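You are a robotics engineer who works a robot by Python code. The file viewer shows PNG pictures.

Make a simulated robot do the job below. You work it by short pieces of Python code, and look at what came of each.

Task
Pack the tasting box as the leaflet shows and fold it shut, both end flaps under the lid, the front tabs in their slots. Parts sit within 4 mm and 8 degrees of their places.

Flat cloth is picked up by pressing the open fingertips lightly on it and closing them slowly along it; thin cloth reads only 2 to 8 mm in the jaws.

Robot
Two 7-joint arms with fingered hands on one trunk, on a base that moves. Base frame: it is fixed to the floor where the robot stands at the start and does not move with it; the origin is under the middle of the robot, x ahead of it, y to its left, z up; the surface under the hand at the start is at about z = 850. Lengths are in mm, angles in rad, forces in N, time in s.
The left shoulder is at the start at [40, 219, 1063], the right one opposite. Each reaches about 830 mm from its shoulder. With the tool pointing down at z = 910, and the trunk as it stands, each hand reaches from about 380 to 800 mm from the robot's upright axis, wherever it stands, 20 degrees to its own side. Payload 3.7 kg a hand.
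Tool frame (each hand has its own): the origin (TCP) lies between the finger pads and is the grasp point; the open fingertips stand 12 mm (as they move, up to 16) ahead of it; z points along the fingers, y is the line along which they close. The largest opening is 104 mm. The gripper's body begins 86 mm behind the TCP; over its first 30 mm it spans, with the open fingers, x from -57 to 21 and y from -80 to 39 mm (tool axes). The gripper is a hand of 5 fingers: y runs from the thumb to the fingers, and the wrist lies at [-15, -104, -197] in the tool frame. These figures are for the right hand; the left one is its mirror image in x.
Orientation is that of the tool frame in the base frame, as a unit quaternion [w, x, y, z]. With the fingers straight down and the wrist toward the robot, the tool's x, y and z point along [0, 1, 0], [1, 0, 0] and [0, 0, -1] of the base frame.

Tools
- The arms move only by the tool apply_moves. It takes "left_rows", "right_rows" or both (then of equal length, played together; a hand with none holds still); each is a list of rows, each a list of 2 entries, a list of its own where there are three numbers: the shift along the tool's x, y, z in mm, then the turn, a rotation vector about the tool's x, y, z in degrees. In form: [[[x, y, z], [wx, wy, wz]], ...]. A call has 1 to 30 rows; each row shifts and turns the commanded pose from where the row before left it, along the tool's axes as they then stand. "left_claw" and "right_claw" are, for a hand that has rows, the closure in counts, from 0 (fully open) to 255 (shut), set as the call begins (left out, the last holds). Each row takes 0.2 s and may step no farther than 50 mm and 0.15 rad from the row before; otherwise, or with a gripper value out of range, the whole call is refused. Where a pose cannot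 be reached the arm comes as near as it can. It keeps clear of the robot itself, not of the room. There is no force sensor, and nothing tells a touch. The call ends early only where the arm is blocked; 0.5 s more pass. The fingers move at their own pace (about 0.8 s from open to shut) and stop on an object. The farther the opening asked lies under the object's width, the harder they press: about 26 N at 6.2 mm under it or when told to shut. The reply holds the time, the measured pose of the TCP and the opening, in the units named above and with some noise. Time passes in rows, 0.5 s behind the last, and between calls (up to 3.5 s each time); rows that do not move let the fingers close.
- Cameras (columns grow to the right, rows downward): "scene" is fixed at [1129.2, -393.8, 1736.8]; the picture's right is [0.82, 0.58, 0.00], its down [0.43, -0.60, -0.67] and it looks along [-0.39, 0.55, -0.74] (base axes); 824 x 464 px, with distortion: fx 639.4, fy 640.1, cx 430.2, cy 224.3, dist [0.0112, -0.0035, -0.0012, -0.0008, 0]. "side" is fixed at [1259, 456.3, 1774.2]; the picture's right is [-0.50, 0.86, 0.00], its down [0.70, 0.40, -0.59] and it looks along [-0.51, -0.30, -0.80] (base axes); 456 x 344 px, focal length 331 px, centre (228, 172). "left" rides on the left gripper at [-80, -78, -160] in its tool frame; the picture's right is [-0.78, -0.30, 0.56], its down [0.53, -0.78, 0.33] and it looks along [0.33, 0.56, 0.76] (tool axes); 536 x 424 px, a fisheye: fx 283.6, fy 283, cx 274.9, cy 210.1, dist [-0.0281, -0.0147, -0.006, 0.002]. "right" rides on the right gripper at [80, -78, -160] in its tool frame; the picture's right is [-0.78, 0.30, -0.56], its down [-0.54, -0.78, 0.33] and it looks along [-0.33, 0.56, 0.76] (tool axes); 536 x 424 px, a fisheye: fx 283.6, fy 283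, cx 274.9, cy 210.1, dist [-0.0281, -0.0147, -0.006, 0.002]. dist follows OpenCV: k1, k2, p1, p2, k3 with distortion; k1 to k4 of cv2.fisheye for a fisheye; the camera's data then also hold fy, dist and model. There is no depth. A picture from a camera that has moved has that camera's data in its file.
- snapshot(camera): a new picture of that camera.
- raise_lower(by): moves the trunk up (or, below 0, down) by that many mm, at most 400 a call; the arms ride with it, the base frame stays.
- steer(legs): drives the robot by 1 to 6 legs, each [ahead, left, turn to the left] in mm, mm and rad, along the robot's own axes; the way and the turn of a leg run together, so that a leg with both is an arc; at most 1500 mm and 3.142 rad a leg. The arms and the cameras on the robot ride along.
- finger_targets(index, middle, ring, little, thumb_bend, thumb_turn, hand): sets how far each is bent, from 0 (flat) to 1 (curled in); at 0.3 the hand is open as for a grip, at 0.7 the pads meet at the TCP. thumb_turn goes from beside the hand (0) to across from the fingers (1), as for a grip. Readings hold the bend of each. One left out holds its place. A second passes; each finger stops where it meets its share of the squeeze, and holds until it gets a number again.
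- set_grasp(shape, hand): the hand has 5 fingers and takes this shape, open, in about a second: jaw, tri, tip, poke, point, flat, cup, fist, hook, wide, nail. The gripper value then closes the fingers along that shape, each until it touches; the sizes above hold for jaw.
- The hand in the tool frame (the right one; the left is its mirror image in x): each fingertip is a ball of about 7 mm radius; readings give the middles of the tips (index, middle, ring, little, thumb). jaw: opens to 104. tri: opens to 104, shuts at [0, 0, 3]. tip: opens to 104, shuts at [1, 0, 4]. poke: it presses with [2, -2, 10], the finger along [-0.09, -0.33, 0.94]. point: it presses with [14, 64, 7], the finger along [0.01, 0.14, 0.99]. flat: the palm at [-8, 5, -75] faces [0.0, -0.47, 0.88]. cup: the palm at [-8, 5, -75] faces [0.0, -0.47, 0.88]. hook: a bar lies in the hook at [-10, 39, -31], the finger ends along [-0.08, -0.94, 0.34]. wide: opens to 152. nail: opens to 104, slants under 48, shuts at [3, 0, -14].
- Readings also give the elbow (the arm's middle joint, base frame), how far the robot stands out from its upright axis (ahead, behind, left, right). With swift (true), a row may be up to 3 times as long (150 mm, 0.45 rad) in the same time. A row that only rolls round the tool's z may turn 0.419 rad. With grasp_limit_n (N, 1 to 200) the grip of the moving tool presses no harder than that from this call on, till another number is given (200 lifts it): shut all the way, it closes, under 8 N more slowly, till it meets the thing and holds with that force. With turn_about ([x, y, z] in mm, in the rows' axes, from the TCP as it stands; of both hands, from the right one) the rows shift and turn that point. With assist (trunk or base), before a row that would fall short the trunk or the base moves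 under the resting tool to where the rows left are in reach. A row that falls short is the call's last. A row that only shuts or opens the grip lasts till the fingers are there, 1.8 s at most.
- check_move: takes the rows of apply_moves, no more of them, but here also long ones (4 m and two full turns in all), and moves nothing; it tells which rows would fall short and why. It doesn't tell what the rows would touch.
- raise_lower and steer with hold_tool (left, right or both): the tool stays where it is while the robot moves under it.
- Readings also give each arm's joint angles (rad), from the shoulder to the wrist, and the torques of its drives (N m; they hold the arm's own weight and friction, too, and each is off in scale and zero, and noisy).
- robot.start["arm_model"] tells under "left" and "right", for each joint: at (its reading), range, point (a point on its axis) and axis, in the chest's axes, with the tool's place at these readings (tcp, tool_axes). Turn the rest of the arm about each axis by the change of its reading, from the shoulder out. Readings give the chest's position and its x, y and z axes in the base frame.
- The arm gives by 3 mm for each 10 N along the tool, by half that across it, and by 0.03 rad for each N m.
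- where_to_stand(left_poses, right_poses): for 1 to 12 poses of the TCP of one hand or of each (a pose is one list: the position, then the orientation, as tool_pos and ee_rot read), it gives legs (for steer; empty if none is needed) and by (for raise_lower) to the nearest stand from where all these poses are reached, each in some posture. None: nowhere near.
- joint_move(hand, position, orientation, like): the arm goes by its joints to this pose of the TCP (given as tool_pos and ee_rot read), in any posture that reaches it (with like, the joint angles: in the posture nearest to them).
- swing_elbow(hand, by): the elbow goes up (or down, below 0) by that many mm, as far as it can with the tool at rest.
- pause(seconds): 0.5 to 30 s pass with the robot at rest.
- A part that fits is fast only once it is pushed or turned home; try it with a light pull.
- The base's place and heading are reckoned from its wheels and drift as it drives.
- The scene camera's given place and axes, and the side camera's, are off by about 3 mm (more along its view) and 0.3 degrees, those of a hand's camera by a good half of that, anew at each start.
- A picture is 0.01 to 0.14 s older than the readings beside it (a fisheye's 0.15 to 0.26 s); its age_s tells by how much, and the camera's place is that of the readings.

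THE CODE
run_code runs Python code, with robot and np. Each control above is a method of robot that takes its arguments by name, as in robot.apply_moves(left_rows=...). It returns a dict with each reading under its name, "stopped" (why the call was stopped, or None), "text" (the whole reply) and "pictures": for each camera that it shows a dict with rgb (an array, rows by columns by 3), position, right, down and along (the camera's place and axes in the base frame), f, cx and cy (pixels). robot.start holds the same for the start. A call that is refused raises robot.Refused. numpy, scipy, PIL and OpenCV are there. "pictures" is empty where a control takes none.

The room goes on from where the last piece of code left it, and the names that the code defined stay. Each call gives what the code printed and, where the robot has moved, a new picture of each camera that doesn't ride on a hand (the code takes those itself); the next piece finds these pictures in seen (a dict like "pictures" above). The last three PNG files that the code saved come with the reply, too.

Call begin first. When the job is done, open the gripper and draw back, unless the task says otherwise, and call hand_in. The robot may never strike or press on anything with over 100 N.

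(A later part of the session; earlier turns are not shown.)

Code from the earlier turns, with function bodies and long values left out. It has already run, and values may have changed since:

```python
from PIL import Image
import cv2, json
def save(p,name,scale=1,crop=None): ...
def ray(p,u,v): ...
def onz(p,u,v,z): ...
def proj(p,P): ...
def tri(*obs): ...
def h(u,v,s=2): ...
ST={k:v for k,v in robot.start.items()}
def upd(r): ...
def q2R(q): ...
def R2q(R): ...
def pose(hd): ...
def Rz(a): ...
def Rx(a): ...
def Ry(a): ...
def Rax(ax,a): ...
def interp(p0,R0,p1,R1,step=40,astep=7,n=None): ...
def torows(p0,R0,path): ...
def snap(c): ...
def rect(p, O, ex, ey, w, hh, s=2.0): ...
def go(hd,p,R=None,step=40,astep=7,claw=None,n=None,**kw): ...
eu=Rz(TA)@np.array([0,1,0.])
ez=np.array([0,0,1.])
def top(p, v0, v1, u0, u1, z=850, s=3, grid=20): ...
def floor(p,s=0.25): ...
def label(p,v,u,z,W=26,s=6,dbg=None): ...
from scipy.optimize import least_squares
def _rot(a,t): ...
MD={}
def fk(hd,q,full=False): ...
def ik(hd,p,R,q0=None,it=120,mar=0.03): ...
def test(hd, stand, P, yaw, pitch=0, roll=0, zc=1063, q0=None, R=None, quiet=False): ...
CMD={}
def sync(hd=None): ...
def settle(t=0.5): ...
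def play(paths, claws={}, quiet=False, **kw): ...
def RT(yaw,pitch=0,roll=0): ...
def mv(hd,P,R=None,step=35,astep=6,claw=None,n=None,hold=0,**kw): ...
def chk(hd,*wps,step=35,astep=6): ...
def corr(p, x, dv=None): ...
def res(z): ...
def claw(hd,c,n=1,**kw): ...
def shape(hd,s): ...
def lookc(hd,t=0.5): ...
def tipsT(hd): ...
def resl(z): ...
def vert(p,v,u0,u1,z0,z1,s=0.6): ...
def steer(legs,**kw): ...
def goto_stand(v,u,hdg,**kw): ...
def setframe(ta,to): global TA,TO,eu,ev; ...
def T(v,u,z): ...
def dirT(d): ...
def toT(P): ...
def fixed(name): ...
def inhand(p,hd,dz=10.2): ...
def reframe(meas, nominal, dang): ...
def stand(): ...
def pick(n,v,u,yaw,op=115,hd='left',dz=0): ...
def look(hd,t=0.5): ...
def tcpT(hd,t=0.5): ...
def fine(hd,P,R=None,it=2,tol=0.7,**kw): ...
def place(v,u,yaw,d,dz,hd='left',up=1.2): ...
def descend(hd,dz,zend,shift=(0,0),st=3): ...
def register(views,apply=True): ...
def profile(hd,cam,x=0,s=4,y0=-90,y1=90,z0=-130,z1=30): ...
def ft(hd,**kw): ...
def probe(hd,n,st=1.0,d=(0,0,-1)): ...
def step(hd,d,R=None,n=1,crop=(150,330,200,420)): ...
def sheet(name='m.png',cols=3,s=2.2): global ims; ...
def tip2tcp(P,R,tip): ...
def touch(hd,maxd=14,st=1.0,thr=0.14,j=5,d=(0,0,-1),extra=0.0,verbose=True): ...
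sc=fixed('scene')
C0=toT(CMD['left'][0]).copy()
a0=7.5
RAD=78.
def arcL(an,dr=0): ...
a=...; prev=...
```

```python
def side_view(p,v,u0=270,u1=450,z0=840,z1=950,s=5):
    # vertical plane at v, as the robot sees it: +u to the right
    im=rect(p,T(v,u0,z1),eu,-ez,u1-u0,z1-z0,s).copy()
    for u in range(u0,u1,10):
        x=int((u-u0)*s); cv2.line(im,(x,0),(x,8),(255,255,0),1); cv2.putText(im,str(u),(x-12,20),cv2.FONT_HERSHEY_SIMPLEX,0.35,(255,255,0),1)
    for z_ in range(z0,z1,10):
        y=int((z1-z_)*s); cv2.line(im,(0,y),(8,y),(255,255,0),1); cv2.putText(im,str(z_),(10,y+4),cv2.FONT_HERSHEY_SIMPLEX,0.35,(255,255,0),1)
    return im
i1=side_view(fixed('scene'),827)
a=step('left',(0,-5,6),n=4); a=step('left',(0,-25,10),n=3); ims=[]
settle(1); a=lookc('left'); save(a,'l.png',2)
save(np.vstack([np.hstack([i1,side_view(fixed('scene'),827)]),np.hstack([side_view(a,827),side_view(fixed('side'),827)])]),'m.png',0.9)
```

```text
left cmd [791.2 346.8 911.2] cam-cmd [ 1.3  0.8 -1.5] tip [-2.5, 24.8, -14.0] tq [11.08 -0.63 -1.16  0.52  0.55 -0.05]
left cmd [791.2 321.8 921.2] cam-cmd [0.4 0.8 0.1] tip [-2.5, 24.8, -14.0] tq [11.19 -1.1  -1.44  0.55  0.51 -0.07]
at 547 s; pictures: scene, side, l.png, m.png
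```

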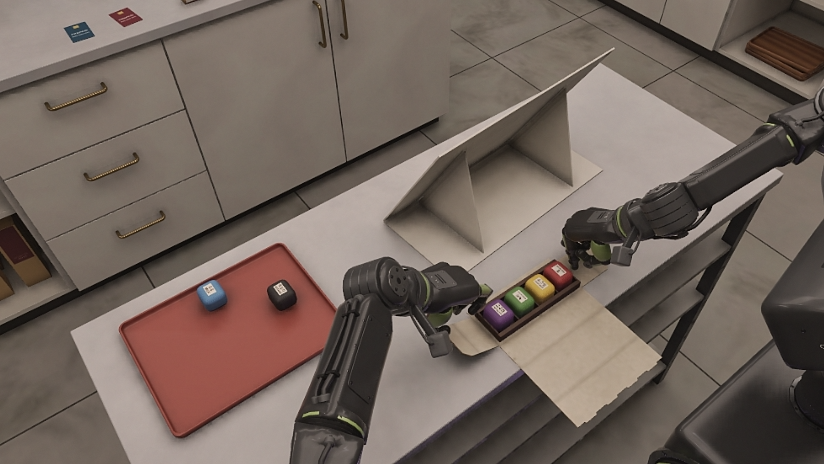

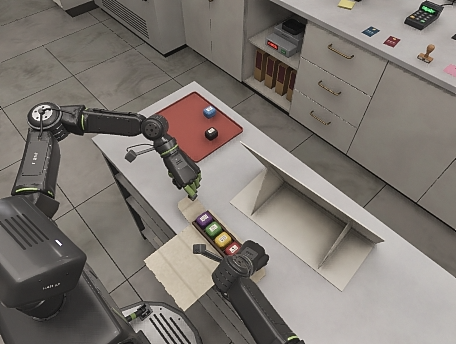

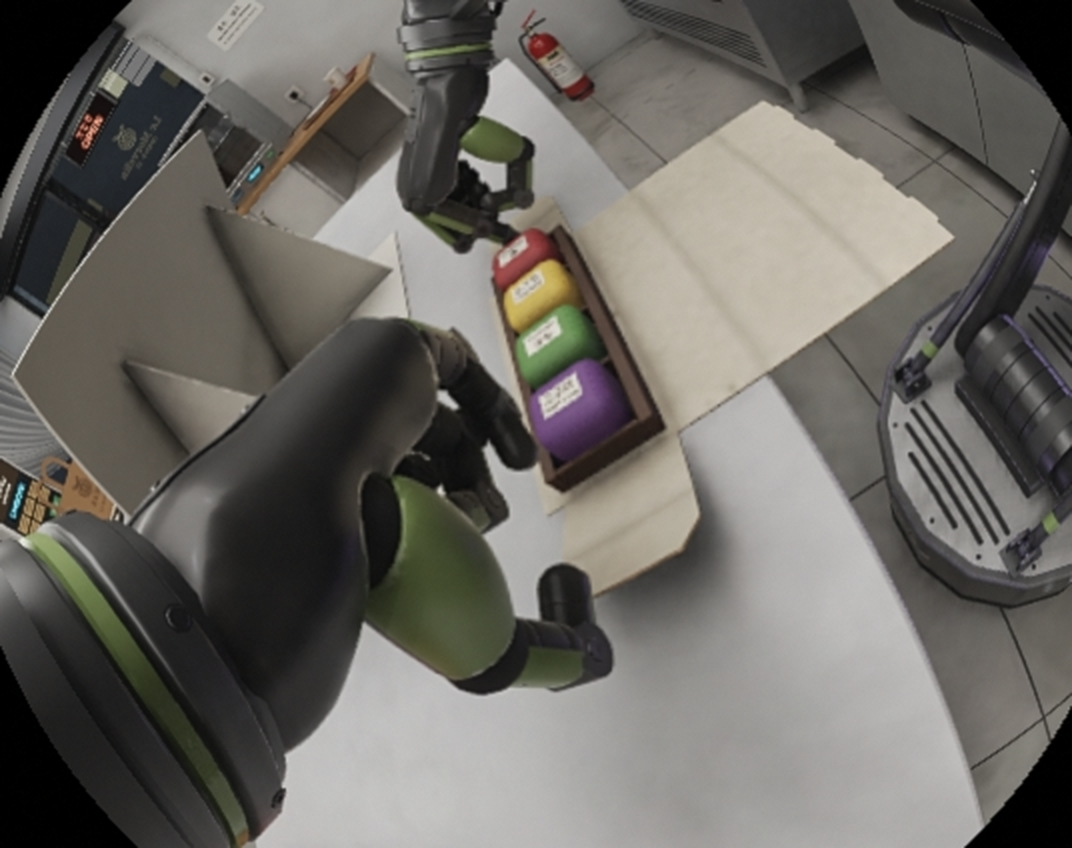

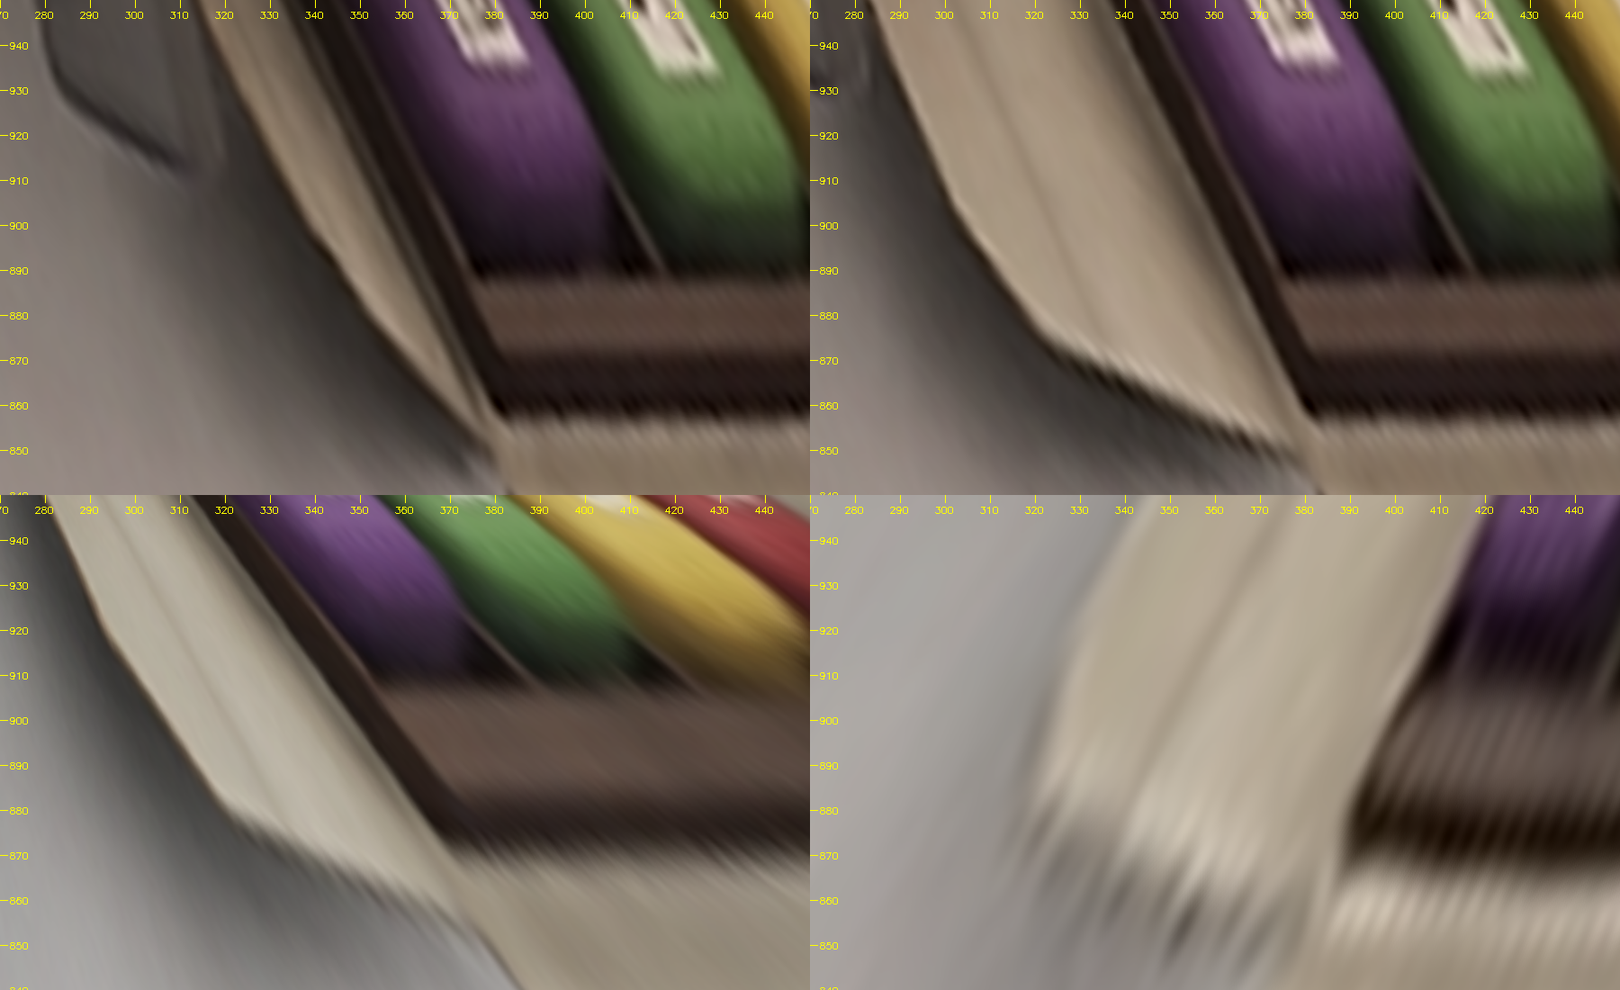

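```python
THB=np.array([-1.0,-26.0,-15.0]); RL=RT(90,20)
H1L=np.array([378.5,851.0])
def onarm(H,r,ang,sg,off=8.5):
    c,s_=np.cos(np.radians(ang)),np.sin(np.radians(ang))
    return H+r*np.array([-sg*c,s_])+off*np.array([-sg*s_,-c])
def thumb_path(hd,pts,R,tip,v=793,stepmm=4):
    pa=[]; p0,R0=CMD[hd]
    for u_,z_ in pts:
        p1=T(*tip2tcp((v,u_,z_),R,tip)); pa+=interp(p0,R0,p1,R,stepmm,4); p0,R0=p1,R
    return pa
print(onarm(H1L,72,24,1),onarm(H1L,72,100,1))
play({'left':thumb_path('left',[(285,915),(288,868)],RL,THB,stepmm=10)})
ims=[]; a=step('left',(0,0,0),crop=(170,380,200,440)); print(tipsT('left'))
play({'left':thumb_path('left',[(300,866),onarm(H1L,72,22,1)],RL,THB)}); a=step('left',(0,0,0),crop=(170,380,200,440))
prev=22
for an in(40,60,80,95):
    play({'left':thumb_path('left',[onarm(H1L,72,x,1) for x in np.linspace(prev,an,6)[1:]],RL,THB)},quiet=True); prev=an
    a=step('left',(0,0,0),crop=(170,380,200,440))
sheet(s=2.1); save(fixed('scene')['rgb'][250:380,420:580],'s.png',7)
```

```text
[309.27 872.52] [382.63 923.38]
left T [792.4 318.  862. ] err [ 0.4  0.4 -0.8] aerr [-0.   0.1  0. ] w 37.0
left cmd [792.  317.6 862.8] cam-cmd [ 0.5  0.2 -2.2] tip [-2.5, 24.8, -14.0] tq [10.74  1.13 -0.24  0.74  0.29 -0.07]
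[[794.98 336.63 884.02]
 [782.91 298.29 905.22]
 [767.21 292.97 911.39]
 [757.02 289.75 918.21]
 [793.67 286.91 867.13]]
left T [791.9 338.1 863.5] err [-0.1 -0.  -1.4] aerr [-0.   0.1  0. ] w 37.0
left cmd [792.  338.1 864.9] cam-cmd [ 0.  -0.8 -1.8] tip [-2.5, 24.8, -14.0] tq [10.52  1.14 -0.19  0.68  0.37 -0.05]
left cmd [792.  347.4 885.6] cam-cmd [ 0.4  0.2 -0.8] tip [-2.5, 24.8, -14.0] tq [10.89  0.81 -0.3   0.71  0.39 -0.08]
left cmd [792.  364.7 903.9] cam-cmd [-0.4  1.  -2.2] tip [-2.5, 24.8, -14.0] tq [11.18  0.82 -0.26  0.7   0.56 -0.04]
left cmd [792.  387.2 915.2] cam-cmd [-1.5  0.2 -2.1] tip [-2.5, 24.8, -14.0] tq [11.24 -0.1  -0.89  0.63  0.53 -0.06]
left cmd [792.  405.9 918.3] cam-cmd [-0.4  0.2 -1.9] tip [-2.5, 24.8, -14.0] tq [11.6   0.3  -0.89  0.56  0.66 -0.06]
at 564 s; pictures: scene, side, m.png, s.png
```

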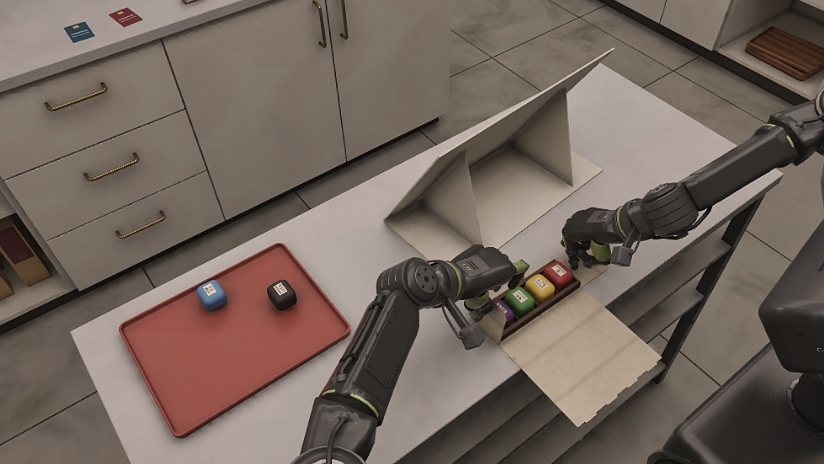

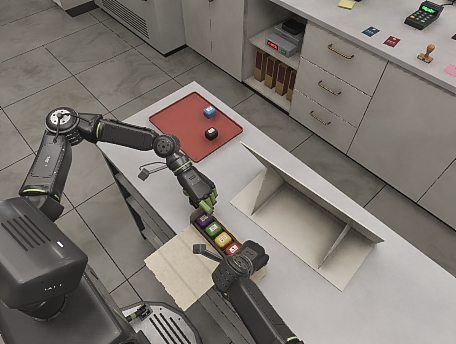

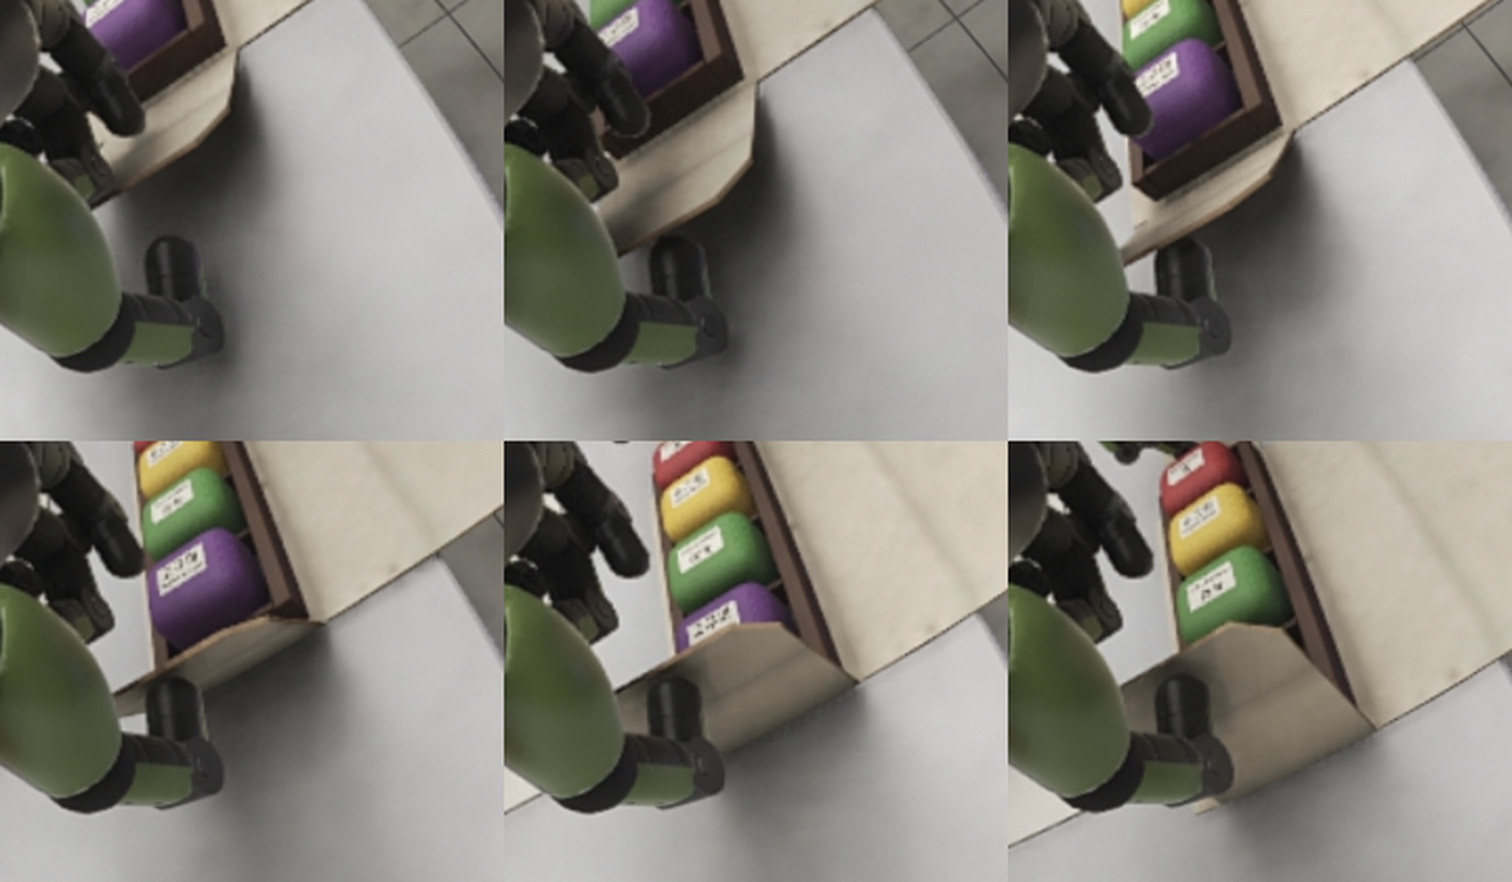

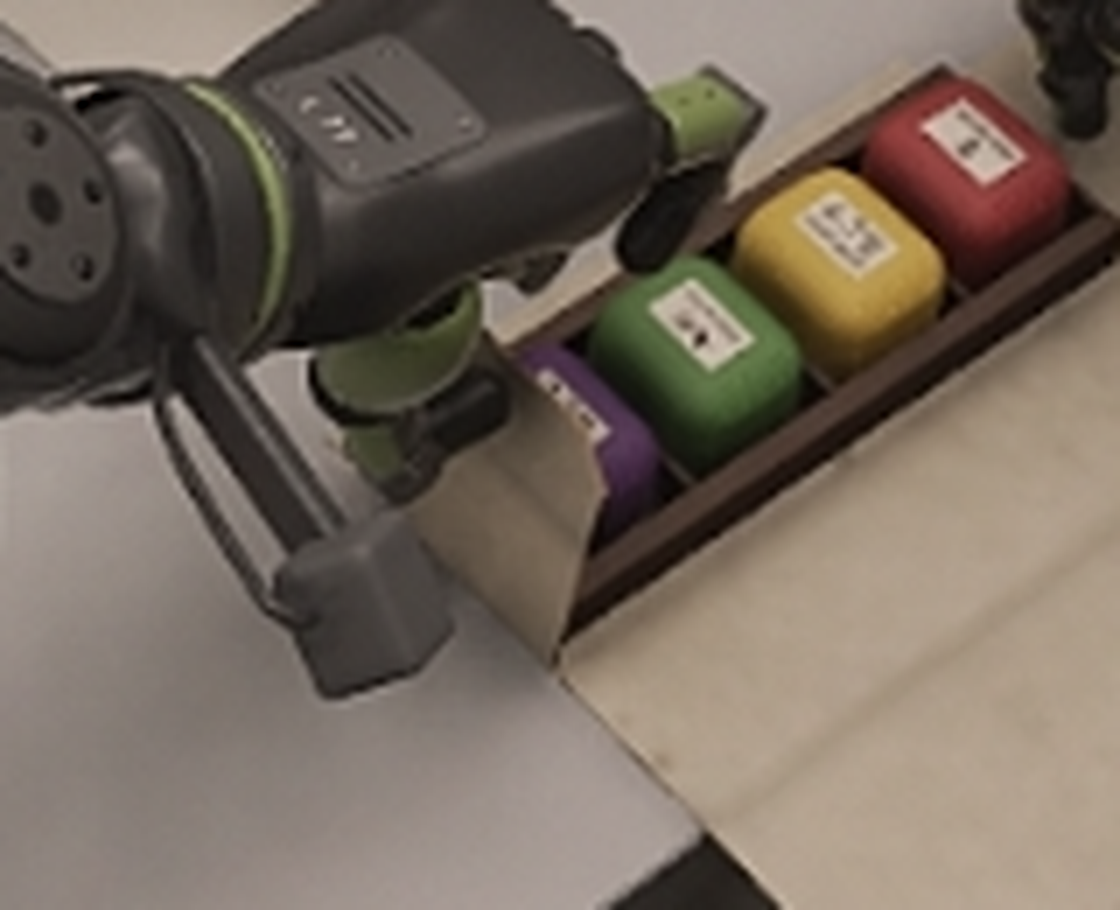

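```python
BOX=dict(v=792.7,u=474.3,yaw=0.0,L1=95,L2=7,R1=0,R2=0,B=0,D=0,F=0)
HW,WV,WH,FL,BH,LD,FH=95.6,34.3,48.5,29.6,50.0,72.0,48.5
def boxpts(b):
    P={}; rad=np.radians
    P['fL']=(-47.2,-HW,0);P['fR']=(-47.2,HW,0);P['bL']=(36.3,-HW,0);P['bR']=(36.3,HW,0)
    for s_,sg in(('L',-1),('R',1)):
        a1=rad(b[s_+'1']); a2=a1+rad(b[s_+'2']); d1=np.array([0,sg*np.cos(a1),np.sin(a1)]); d2=np.array([0,sg*np.cos(a2),np.sin(a2)])
        for e,sv in(('f',-1),('b',1)):
            h0=np.array([sv*WV,sg*HW,0]); P[s_+'0'+e]=h0; P[s_+'1'+e]=h0+WH*d1; P[s_+'2'+e]=h0+WH*d1+(FL-11)*d2; P[s_+'3'+e]=h0+WH*d1+FL*d2-np.array([sv*11,0,0])
    a=0
    for s_,sg in(('L',-1),('R',1)):
        p=np.array([36.3,sg*HW,0]); a=0
        for k,ln in(('B',BH),('D',LD),('F',FH)):
            a+=rad(b[k]); p=p+ln*np.array([np.cos(a),0,np.sin(a)]); P[k+s_]=p
    d=np.array([np.cos(a),0,np.sin(a)]); e0=(P['FL']+P['FR'])/2
    for i,c in enumerate((-69,-23,23,69)):
        for j,w in enumerate((-11.5,11.5)):
            P['t%d%d'%(i,j)]=e0+np.array([0,c+w,0]); P['T%d%d'%(i,j)]=e0+np.array([0,c+w,0])+3*d
        for j,(w,x) in enumerate(((-13,-38.6),(13,-38.6),(13,-34.4),(-13,-34.4))): P['s%d%d'%(i,j)]=(x,c+w,0.6)
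    R=Rz(b['yaw']); o=np.array([b['v'],b['u'],851.0])
    return {k:o+R@np.array(p,float) for k,p in P.items()}
EDG=[('fL','fR'),('fL','bL'),('fR','bR'),('bL','bR'),('bL','BL'),('bR','BR'),('BL','BR'),('BL','DL'),('BR','DR'),('DL','DR'),('DL','FL'),('DR','FR'),('FL','FR')]
for s_ in'LR':
    for e in'fb': EDG+=[(s_+'0'+e,s_+'1'+e),(s_+'1'+e,s_+'2'+e),(s_+'2'+e,s_+'3'+e)]
    EDG+=[(s_+'1f',s_+'1b'),(s_+'3f',s_+'3b')]
for i in range(4):
    EDG+=[('t%d0'%i,'T%d0'%i),('T%d0'%i,'T%d1'%i),('T%d1'%i,'t%d1'%i)]+[('s%d%d'%(i,j),'s%d%d'%(i,(j+1)%4)) for j in range(4)]
def overlay(p,b=None,crop=None,s=4,draw=True,keys=None):
    b=b or BOX; P=boxpts(b)
    if crop is None:
        uv=proj(p,np.array([T(*x) for k,x in P.items() if keys is None or k in keys])); H,W=p['rgb'].shape[:2]
        crop=(int(max(0,uv[:,0].min()-15)),int(max(0,uv[:,1].min()-15)),int(min(W,uv[:,0].max()+15)),int(min(H,uv[:,1].max()+15)))
    im=np.array(Image.fromarray(np.asarray(p['rgb']).astype(np.uint8)).crop(crop).resize((int((crop[2]-crop[0])*s),int((crop[3]-crop[1])*s)),Image.LANCZOS))
    if draw:
        for k1,k2 in EDG:
            pts=np.array([T(*(P[k1]+(P[k2]-P[k1])*t)) for t in np.linspace(0,1,12)])
            q=(proj(p,pts)+0.5-np.array(crop[:2]))*s-0.5
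            cv2.polylines(im,[np.round(q*16).astype(np.int32)],False,(0,255,255),1,cv2.LINE_AA,4)
    p['crop']=(crop,s); print('crop',crop,s)
    return im
def px(p,x,y): (c,s)=p['crop']; return np.array([(x+.5)/s-.5+c[0],(y+.5)/s-.5+c[1]])
def fitbox(obs,free,b=None,prior=None):
    b=dict(b or BOX); x0=np.array([b[k] for k in free],float)
    def r_(x):
        bb=dict(b); bb.update(zip(free,x)); P=boxpts(bb)
        return np.r_[np.concatenate([proj(p,T(*P[k]))-px(p,x_,y_) for p,k,x_,y_ in obs]),(x-x0)*0.01]
    s=least_squares(r_,x0); b.update(zip(free,[round(float(x),1) for x in s.x])); print(b,'res',r_(s.x)[:-len(free)].round(1)); return b
play({'left':thumb_path('left',[onarm(H1L,72,x,1) for x in np.linspace(95,108,6)[1:]],RL,THB)},quiet=True)
a=step('left',(0,0,0)); ims=[]; sc=fixed('scene')
BOX.update(L1=105,L2=10)
save(overlay(a,crop=(230,150,450,400),s=4.5),'l.png'); save(overlay(sc,crop=(430,240,680,440),s=5),'s.png')
```

```text
left cmd [792.  422.2 916.9] cam-cmd [ 1.   1.2 -1.5] tip [-2.5, 24.8, -14.0] tq [11.96  0.16 -0.73  0.58  0.6  -0.05]
crop (230, 150, 450, 400) 4.5
crop (430, 240, 680, 440) 5
at 567 s; pictures: scene, side, l.png, s.png
```

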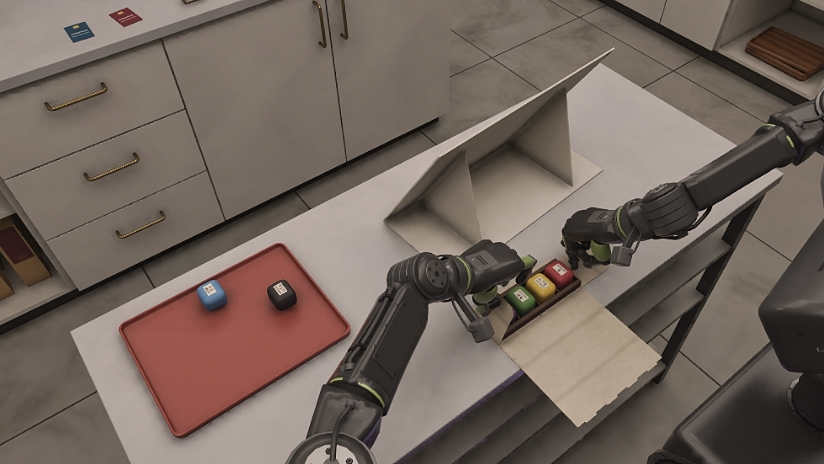

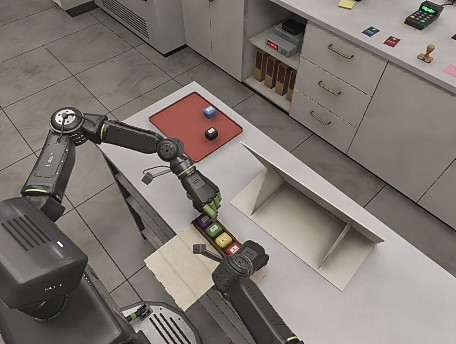

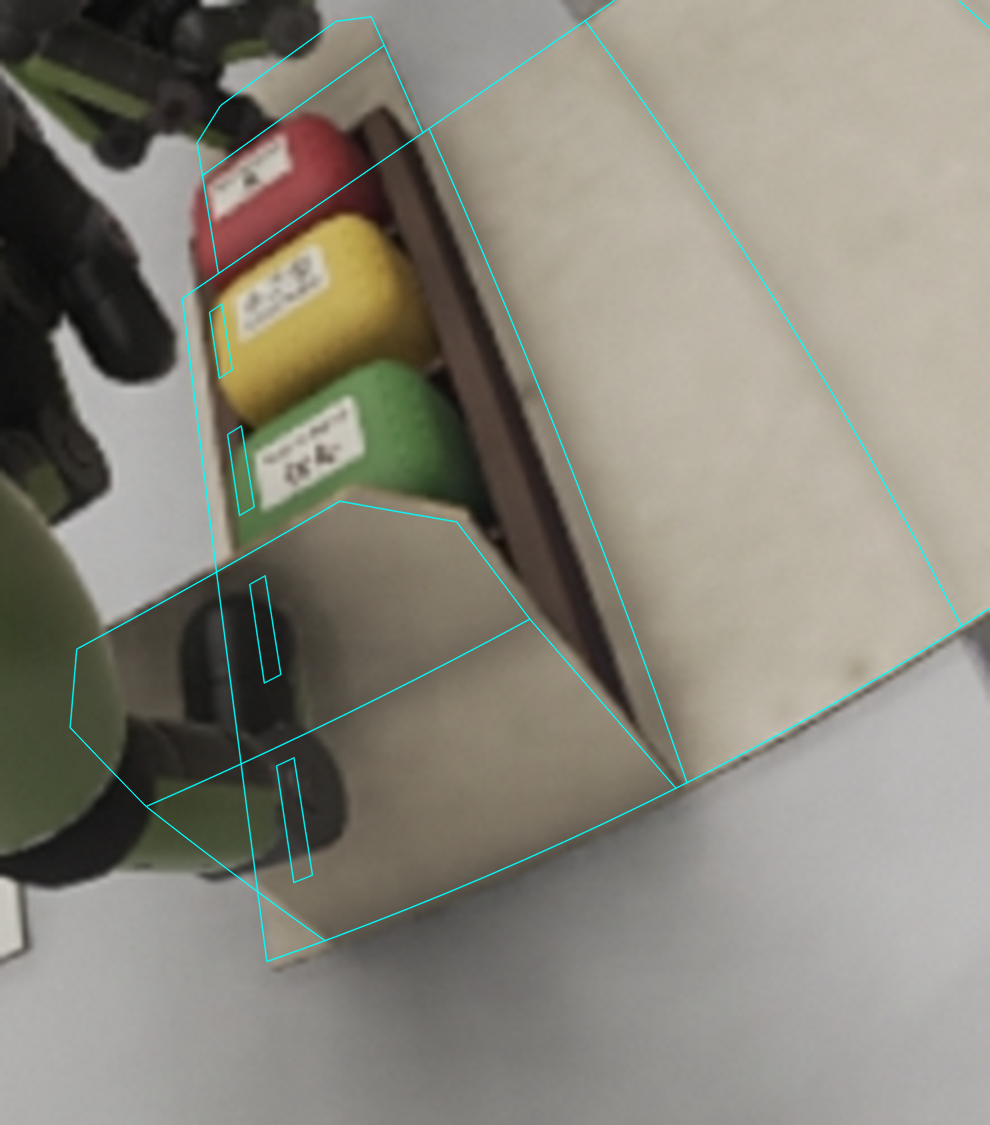

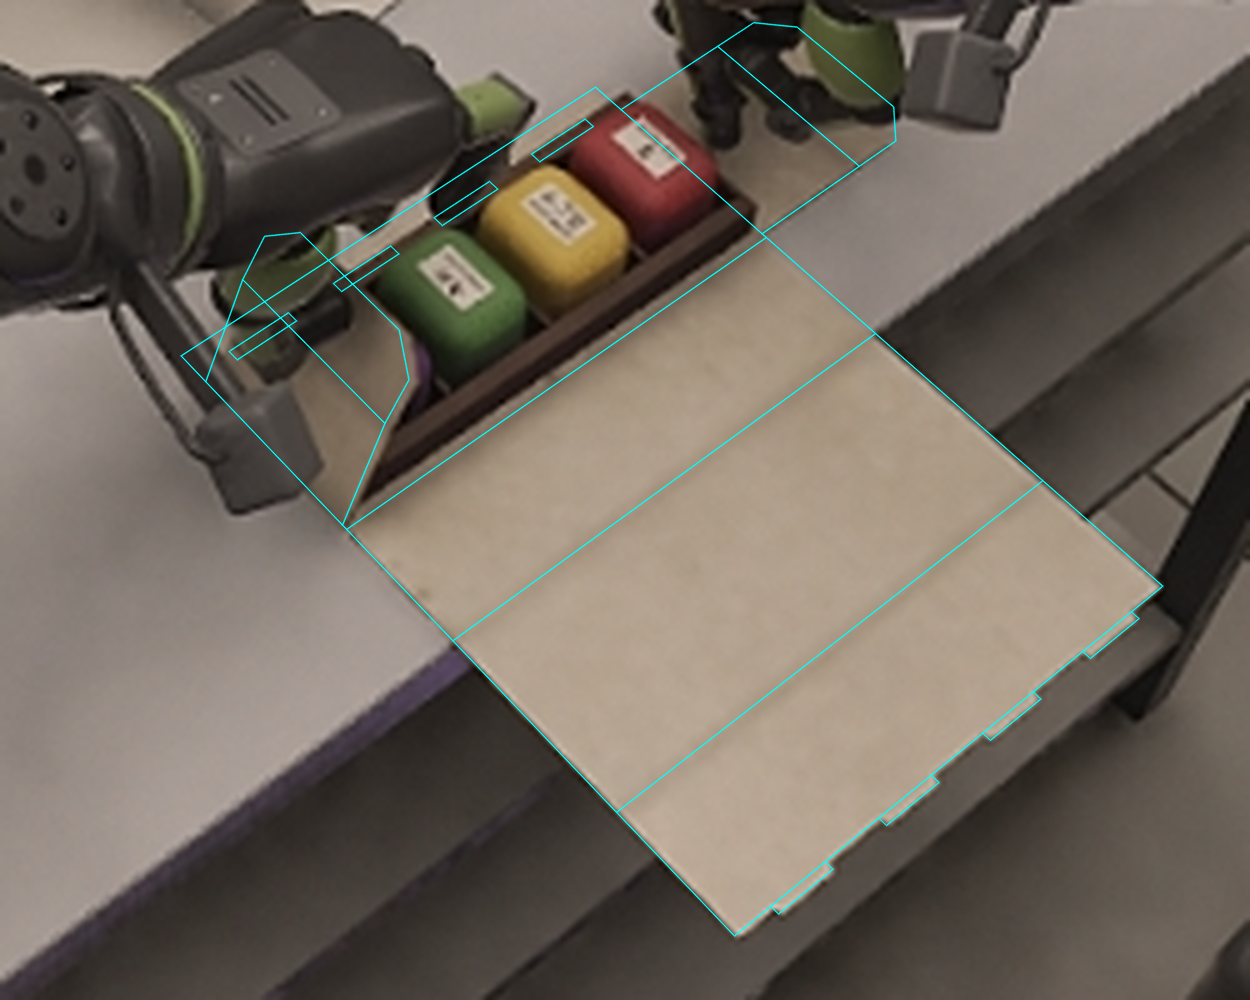

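```python
play({'left':thumb_path('left',[onarm(H1L,72,x,1) for x in(110,112)],RL,THB)},quiet=True)
a=step('left',(0,0,0)); BOX.update(L1=109,L2=12); i1=overlay(a,crop=(230,190,420,400),s=3.5); settle(3)
play({'left':thumb_path('left',[onarm(H1L,72,x,1) for x in np.linspace(112,70,8)[1:]]+[(325,925)],RL,THB)},quiet=True)
settle(1); a=step('left',(0,0,0)); ims=[]; sc=fixed('scene')
BOX.update(L1=87,L2=2)
save(np.hstack([i1,overlay(a,crop=(230,120,420,330),s=3.5)]),'l.png'); save(overlay(sc,crop=(450,245,620,360),s=7),'s.png')
```

```text
left cmd [792.  427.2 915.7] cam-cmd [ 0.2 -0.1  0.2] tip [-2.5, 24.8, -14.0] tq [12.17 -0.04 -0.81  0.45  0.54 -0.05]
crop (230, 190, 420, 400) 3.5
left cmd [792.  354.6 919.8] cam-cmd [-0.   1.2 -2.3] tip [-2.5, 24.8, -14.0] tq [10.95  0.22 -0.76  0.7   0.5  -0.07]
crop (230, 120, 420, 330) 3.5
crop (450, 245, 620, 360) 7
at 577 s; pictures: scene, side, l.png, s.png
```

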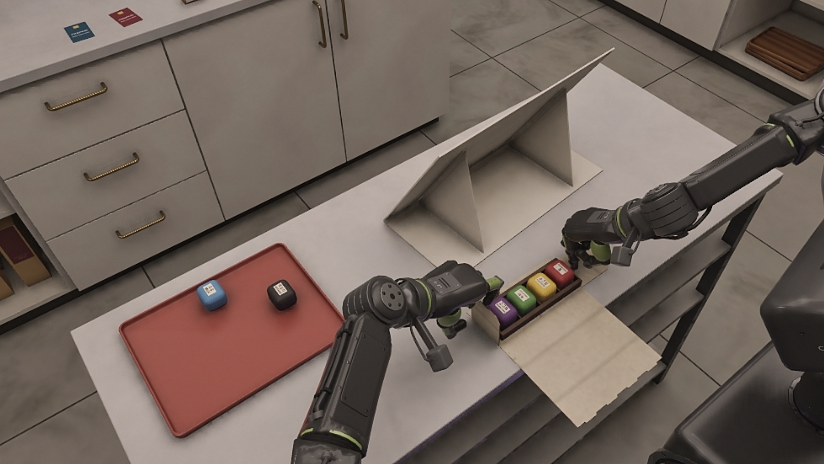

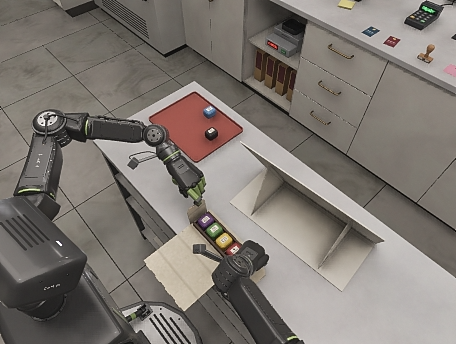

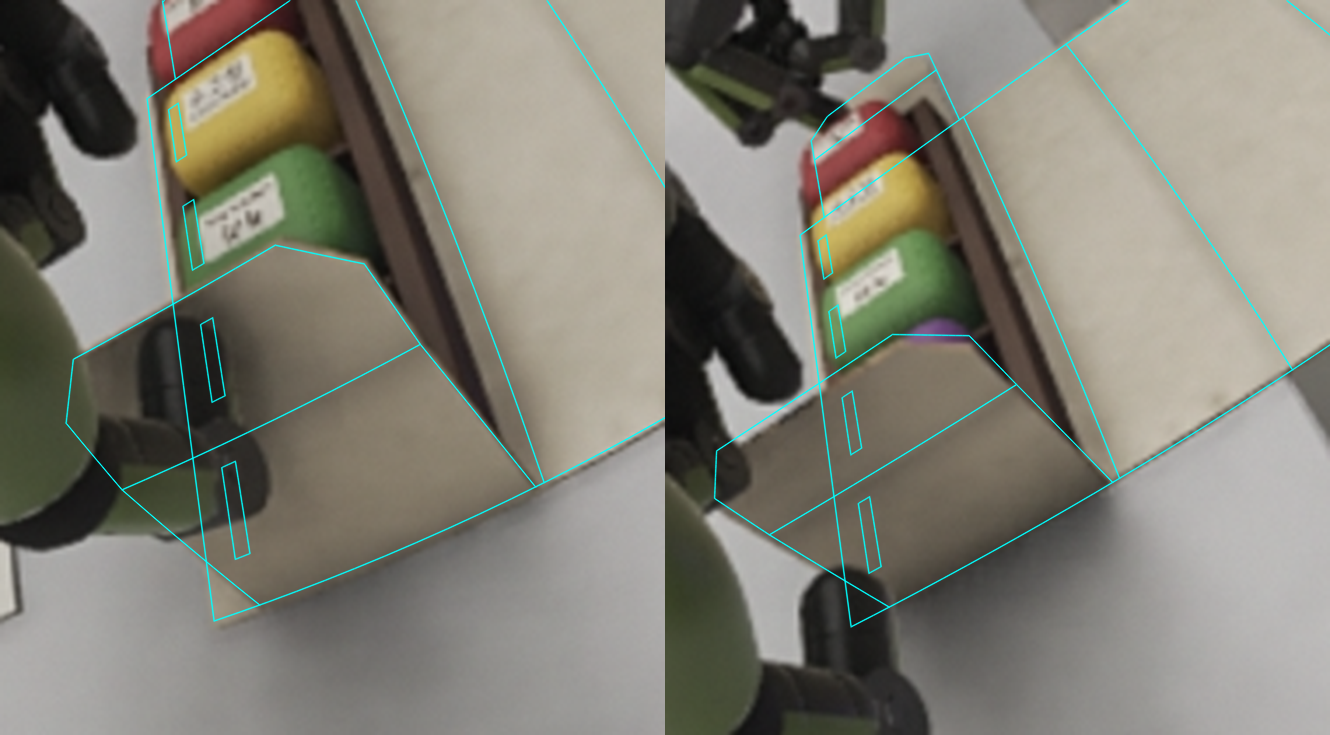

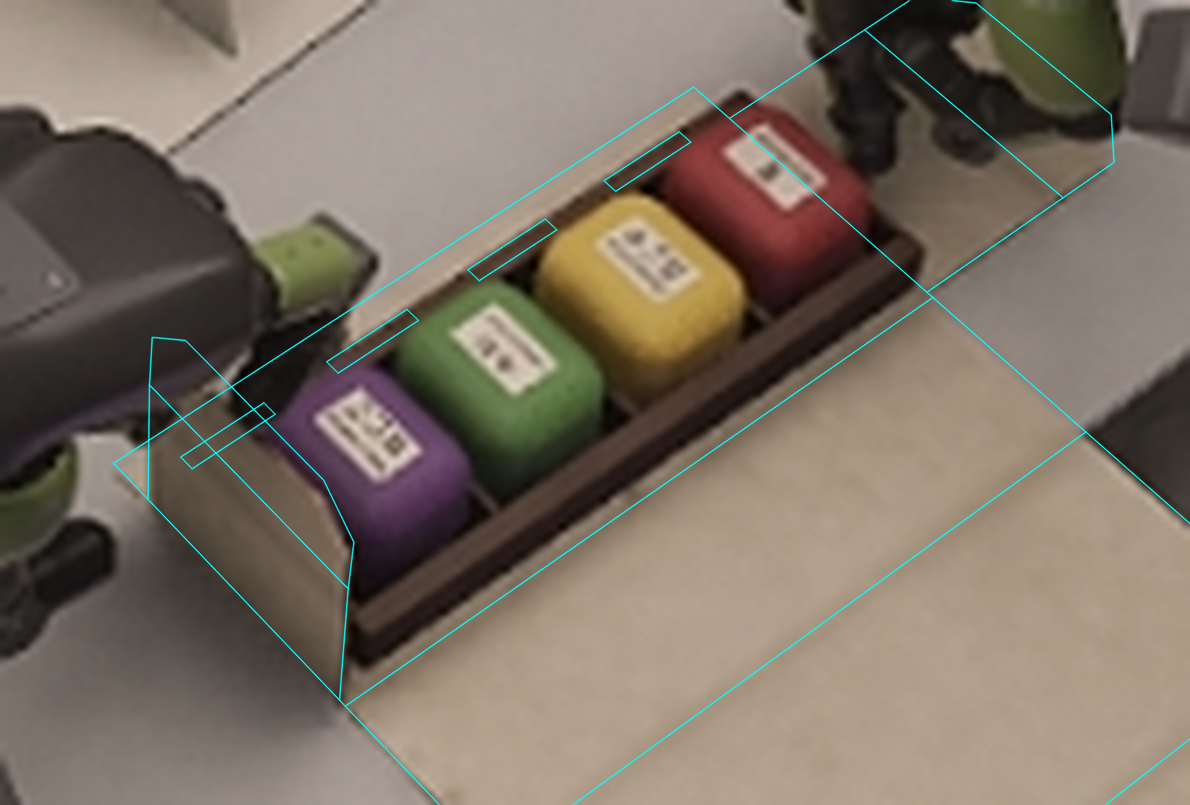

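```python
c=toT(CMD['left'][0]); mv('left',c+[0,-50,40],step=15)
c=toT(CMD['right'][0]); mv('right',c+[0,0,25],step=6); mv('right',(770,600,960),RT(185),step=25)
b=lookc('right'); save(np.vstack([top(b,735,845,350,660,867,4.5,10),top(b,735,845,350,660,851.5,4.5,10)]),'t.png')
for u_ in(541,496,451,406):
    try: print(label(b,793,u_,889))
    except Exception as e: print(e)
rng=np.random.default_rng(0); sols=[]
P=tip2tcp((793,662,858),RT(270,7),[1,-26,-15])
for i in range(25):
    q0=rng.uniform(MD['right']['lo'],MD['right']['hi']); q0[:4]=[1.3,1.0,-1.4,2.0]
    q,e,an,mg=test('right',stand(),P,270,7,q0=q0,quiet=True)
    if e<1 and an<.5: sols.append((round(mg,2),q.round(2).tolist()))
for s_ in sorted(sols)[::-1][:12]: print(s_)
print(ST['left_joint angles'],ST['right_joint angles'])
```

```text
left T [793.1 304.6 959.3] err [ 1.1  0.  -0.5] aerr [-0.   0.2  0. ] w 37.0
right T [793.7 590.6 882.9] err [ 0.7  0.6 -2.1] aerr [ 0.  0. -0.] w 0.0
right T [770.8 601.6 960.1] err [0.8 1.6 0.1] aerr [-0.3 -0.2  0.1] w 0.0
(array([794.58, 544.5 , 889.  ]), np.float32(0.0), 22.666666666666668, 14.5)
(array([796.33, 500.5 , 889.  ]), np.float32(0.0), 22.833333333333332, 14.833333333333334)
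(array([795.08, 455.5 , 889.  ]), np.float32(0.0), 22.666661580403645, 14.833330790201822)
(array([794.  , 414.08, 889.  ]), np.float32(0.0), 23.166666666666668, 15.333333333333334)
(np.float64(0.72), [1.56, 1.05, -1.67, 1.79, -0.94, 1.0, 2.08])
(np.float64(0.72), [1.4, 1.05, -1.46, 1.79, -1.03, 1.07, 2.14])
(np.float64(0.72), [1.36, 1.05, -1.41, 1.79, -1.05, 1.09, 2.15])
(np.float64(0.72), [1.34, 1.05, -1.38, 1.79, 2.08, -1.1, -0.99])
(np.float64(0.72), [1.32, 1.05, -1.36, 1.79, -1.08, 1.11, 2.16])
(np.float64(0.72), [1.3, 1.04, -1.33, 1.79, 2.05, -1.12, -0.97])
(np.float64(0.72), [1.2, 1.03, -1.19, 1.79, -1.14, 1.17, 2.2])
(np.float64(0.72), [1.17, 1.02, -1.15, 1.79, -1.16, 1.19, 2.2])
(np.float64(0.72), [1.16, 1.02, -1.14, 1.79, 1.98, -1.19, -0.93])
(np.float64(0.72), [1.09, 1.0, -1.04, 1.79, 1.94, -1.24, -0.92])
(np.float64(0.7), [0.99, 0.96, -0.9, 1.79, 1.88, -1.3, -0.89])
(np.float64(0.69), [1.72, 1.04, -1.88, 1.79, -0.84, 0.93, 2.02])
[1.772, 1.091, -1.676, 1.787, 2.52, -1.04, -1.103] [2.168, 0.82, -1.904, 2.169, -1.799, 1.236, -1.82]
at 583 s; pictures: scene, side, t.png
```

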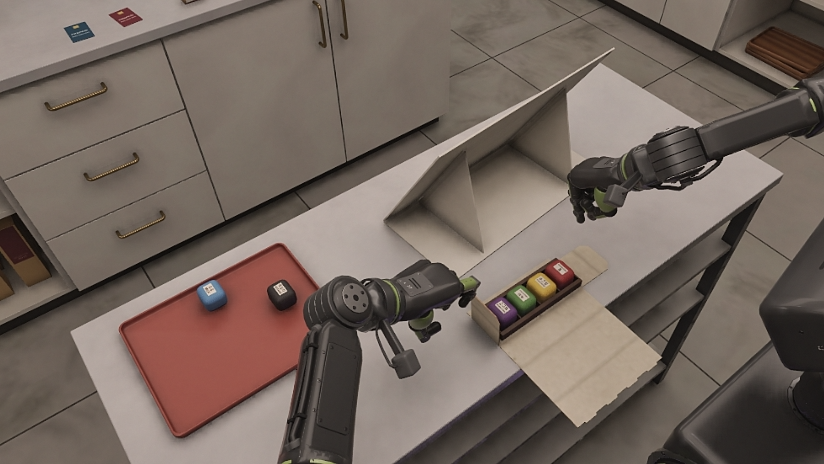

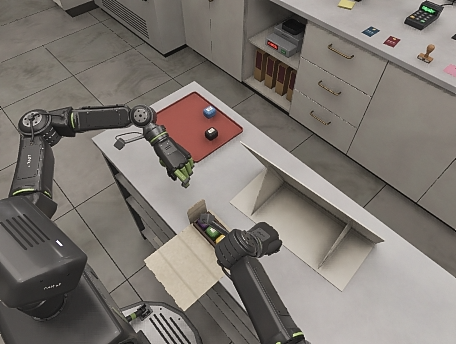

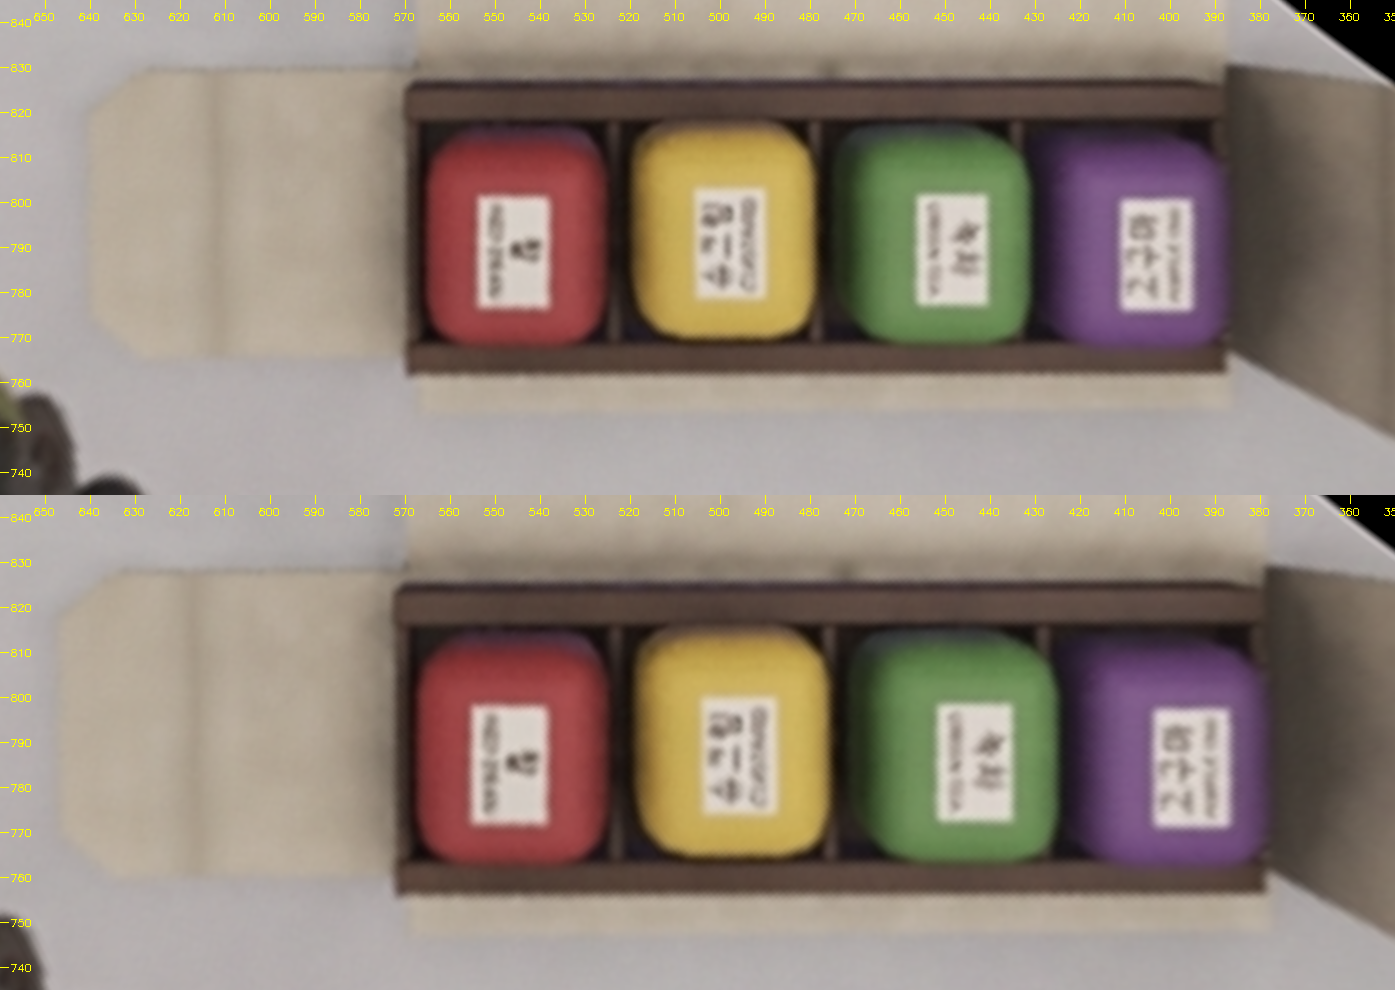

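```python
BOX.update(v=793.7,u=474.2,L1=85.5,L2=2)
mv('right',(793,660,930),RT(185,0,20),step=25)
mv('left',(795,330,985),RT(135,10),step=25); shape('left','jaw'); claw('left',50); print(ST['left_fingertips'])
mv('left',(797,440,985),RT(180),step=25); mv('left',(799,458,900),step=15); mv('left',(799,458,872),step=8)
a=lookc('left'); print(toT(a['tcp']),tipsT('left')); save(overlay(a,crop=(100,100,500,420),s=2.5),'l.png')
```

```text
right T [792.  660.2 929.8] err [-1.   0.2 -0.2] aerr [-0.2  0.3  0. ] w 0.0
left T [795.7 329.9 982.9] err [ 0.7 -0.1 -2.1] aerr [0.3 0.3 0.3] w 37.0
[[-6.1, 48.7, 4.5], [11.4, 48.8, 4.4], [28.2, 50.1, -0.3], [42.9, 50.1, -15.7], [0.5, -50.5, 3.4]]
left T [796.1 441.2 985.4] err [-0.9  1.2  0.4] aerr [-0.1  0.2 -0.2] w 85.6
left T [798.5 459.2 897.1] err [-0.5  1.2 -2.9] aerr [-0.2  0.1 -0.2] w 85.6
left T [797.1 458.8 868.6] err [-1.9  0.8 -3.4] aerr [-0.2  0.1 -0.3] w 85.6
[798.39 457.95 868.96] [[748.48 465.3  864.49]
 [748.32 447.8  864.65]
 [746.98 431.02 869.41]
 [748.36 416.36 884.45]
 [847.66 458.38 865.38]]
crop (100, 100, 500, 420) 2.5
at 594 s; pictures: scene, side, l.png
```

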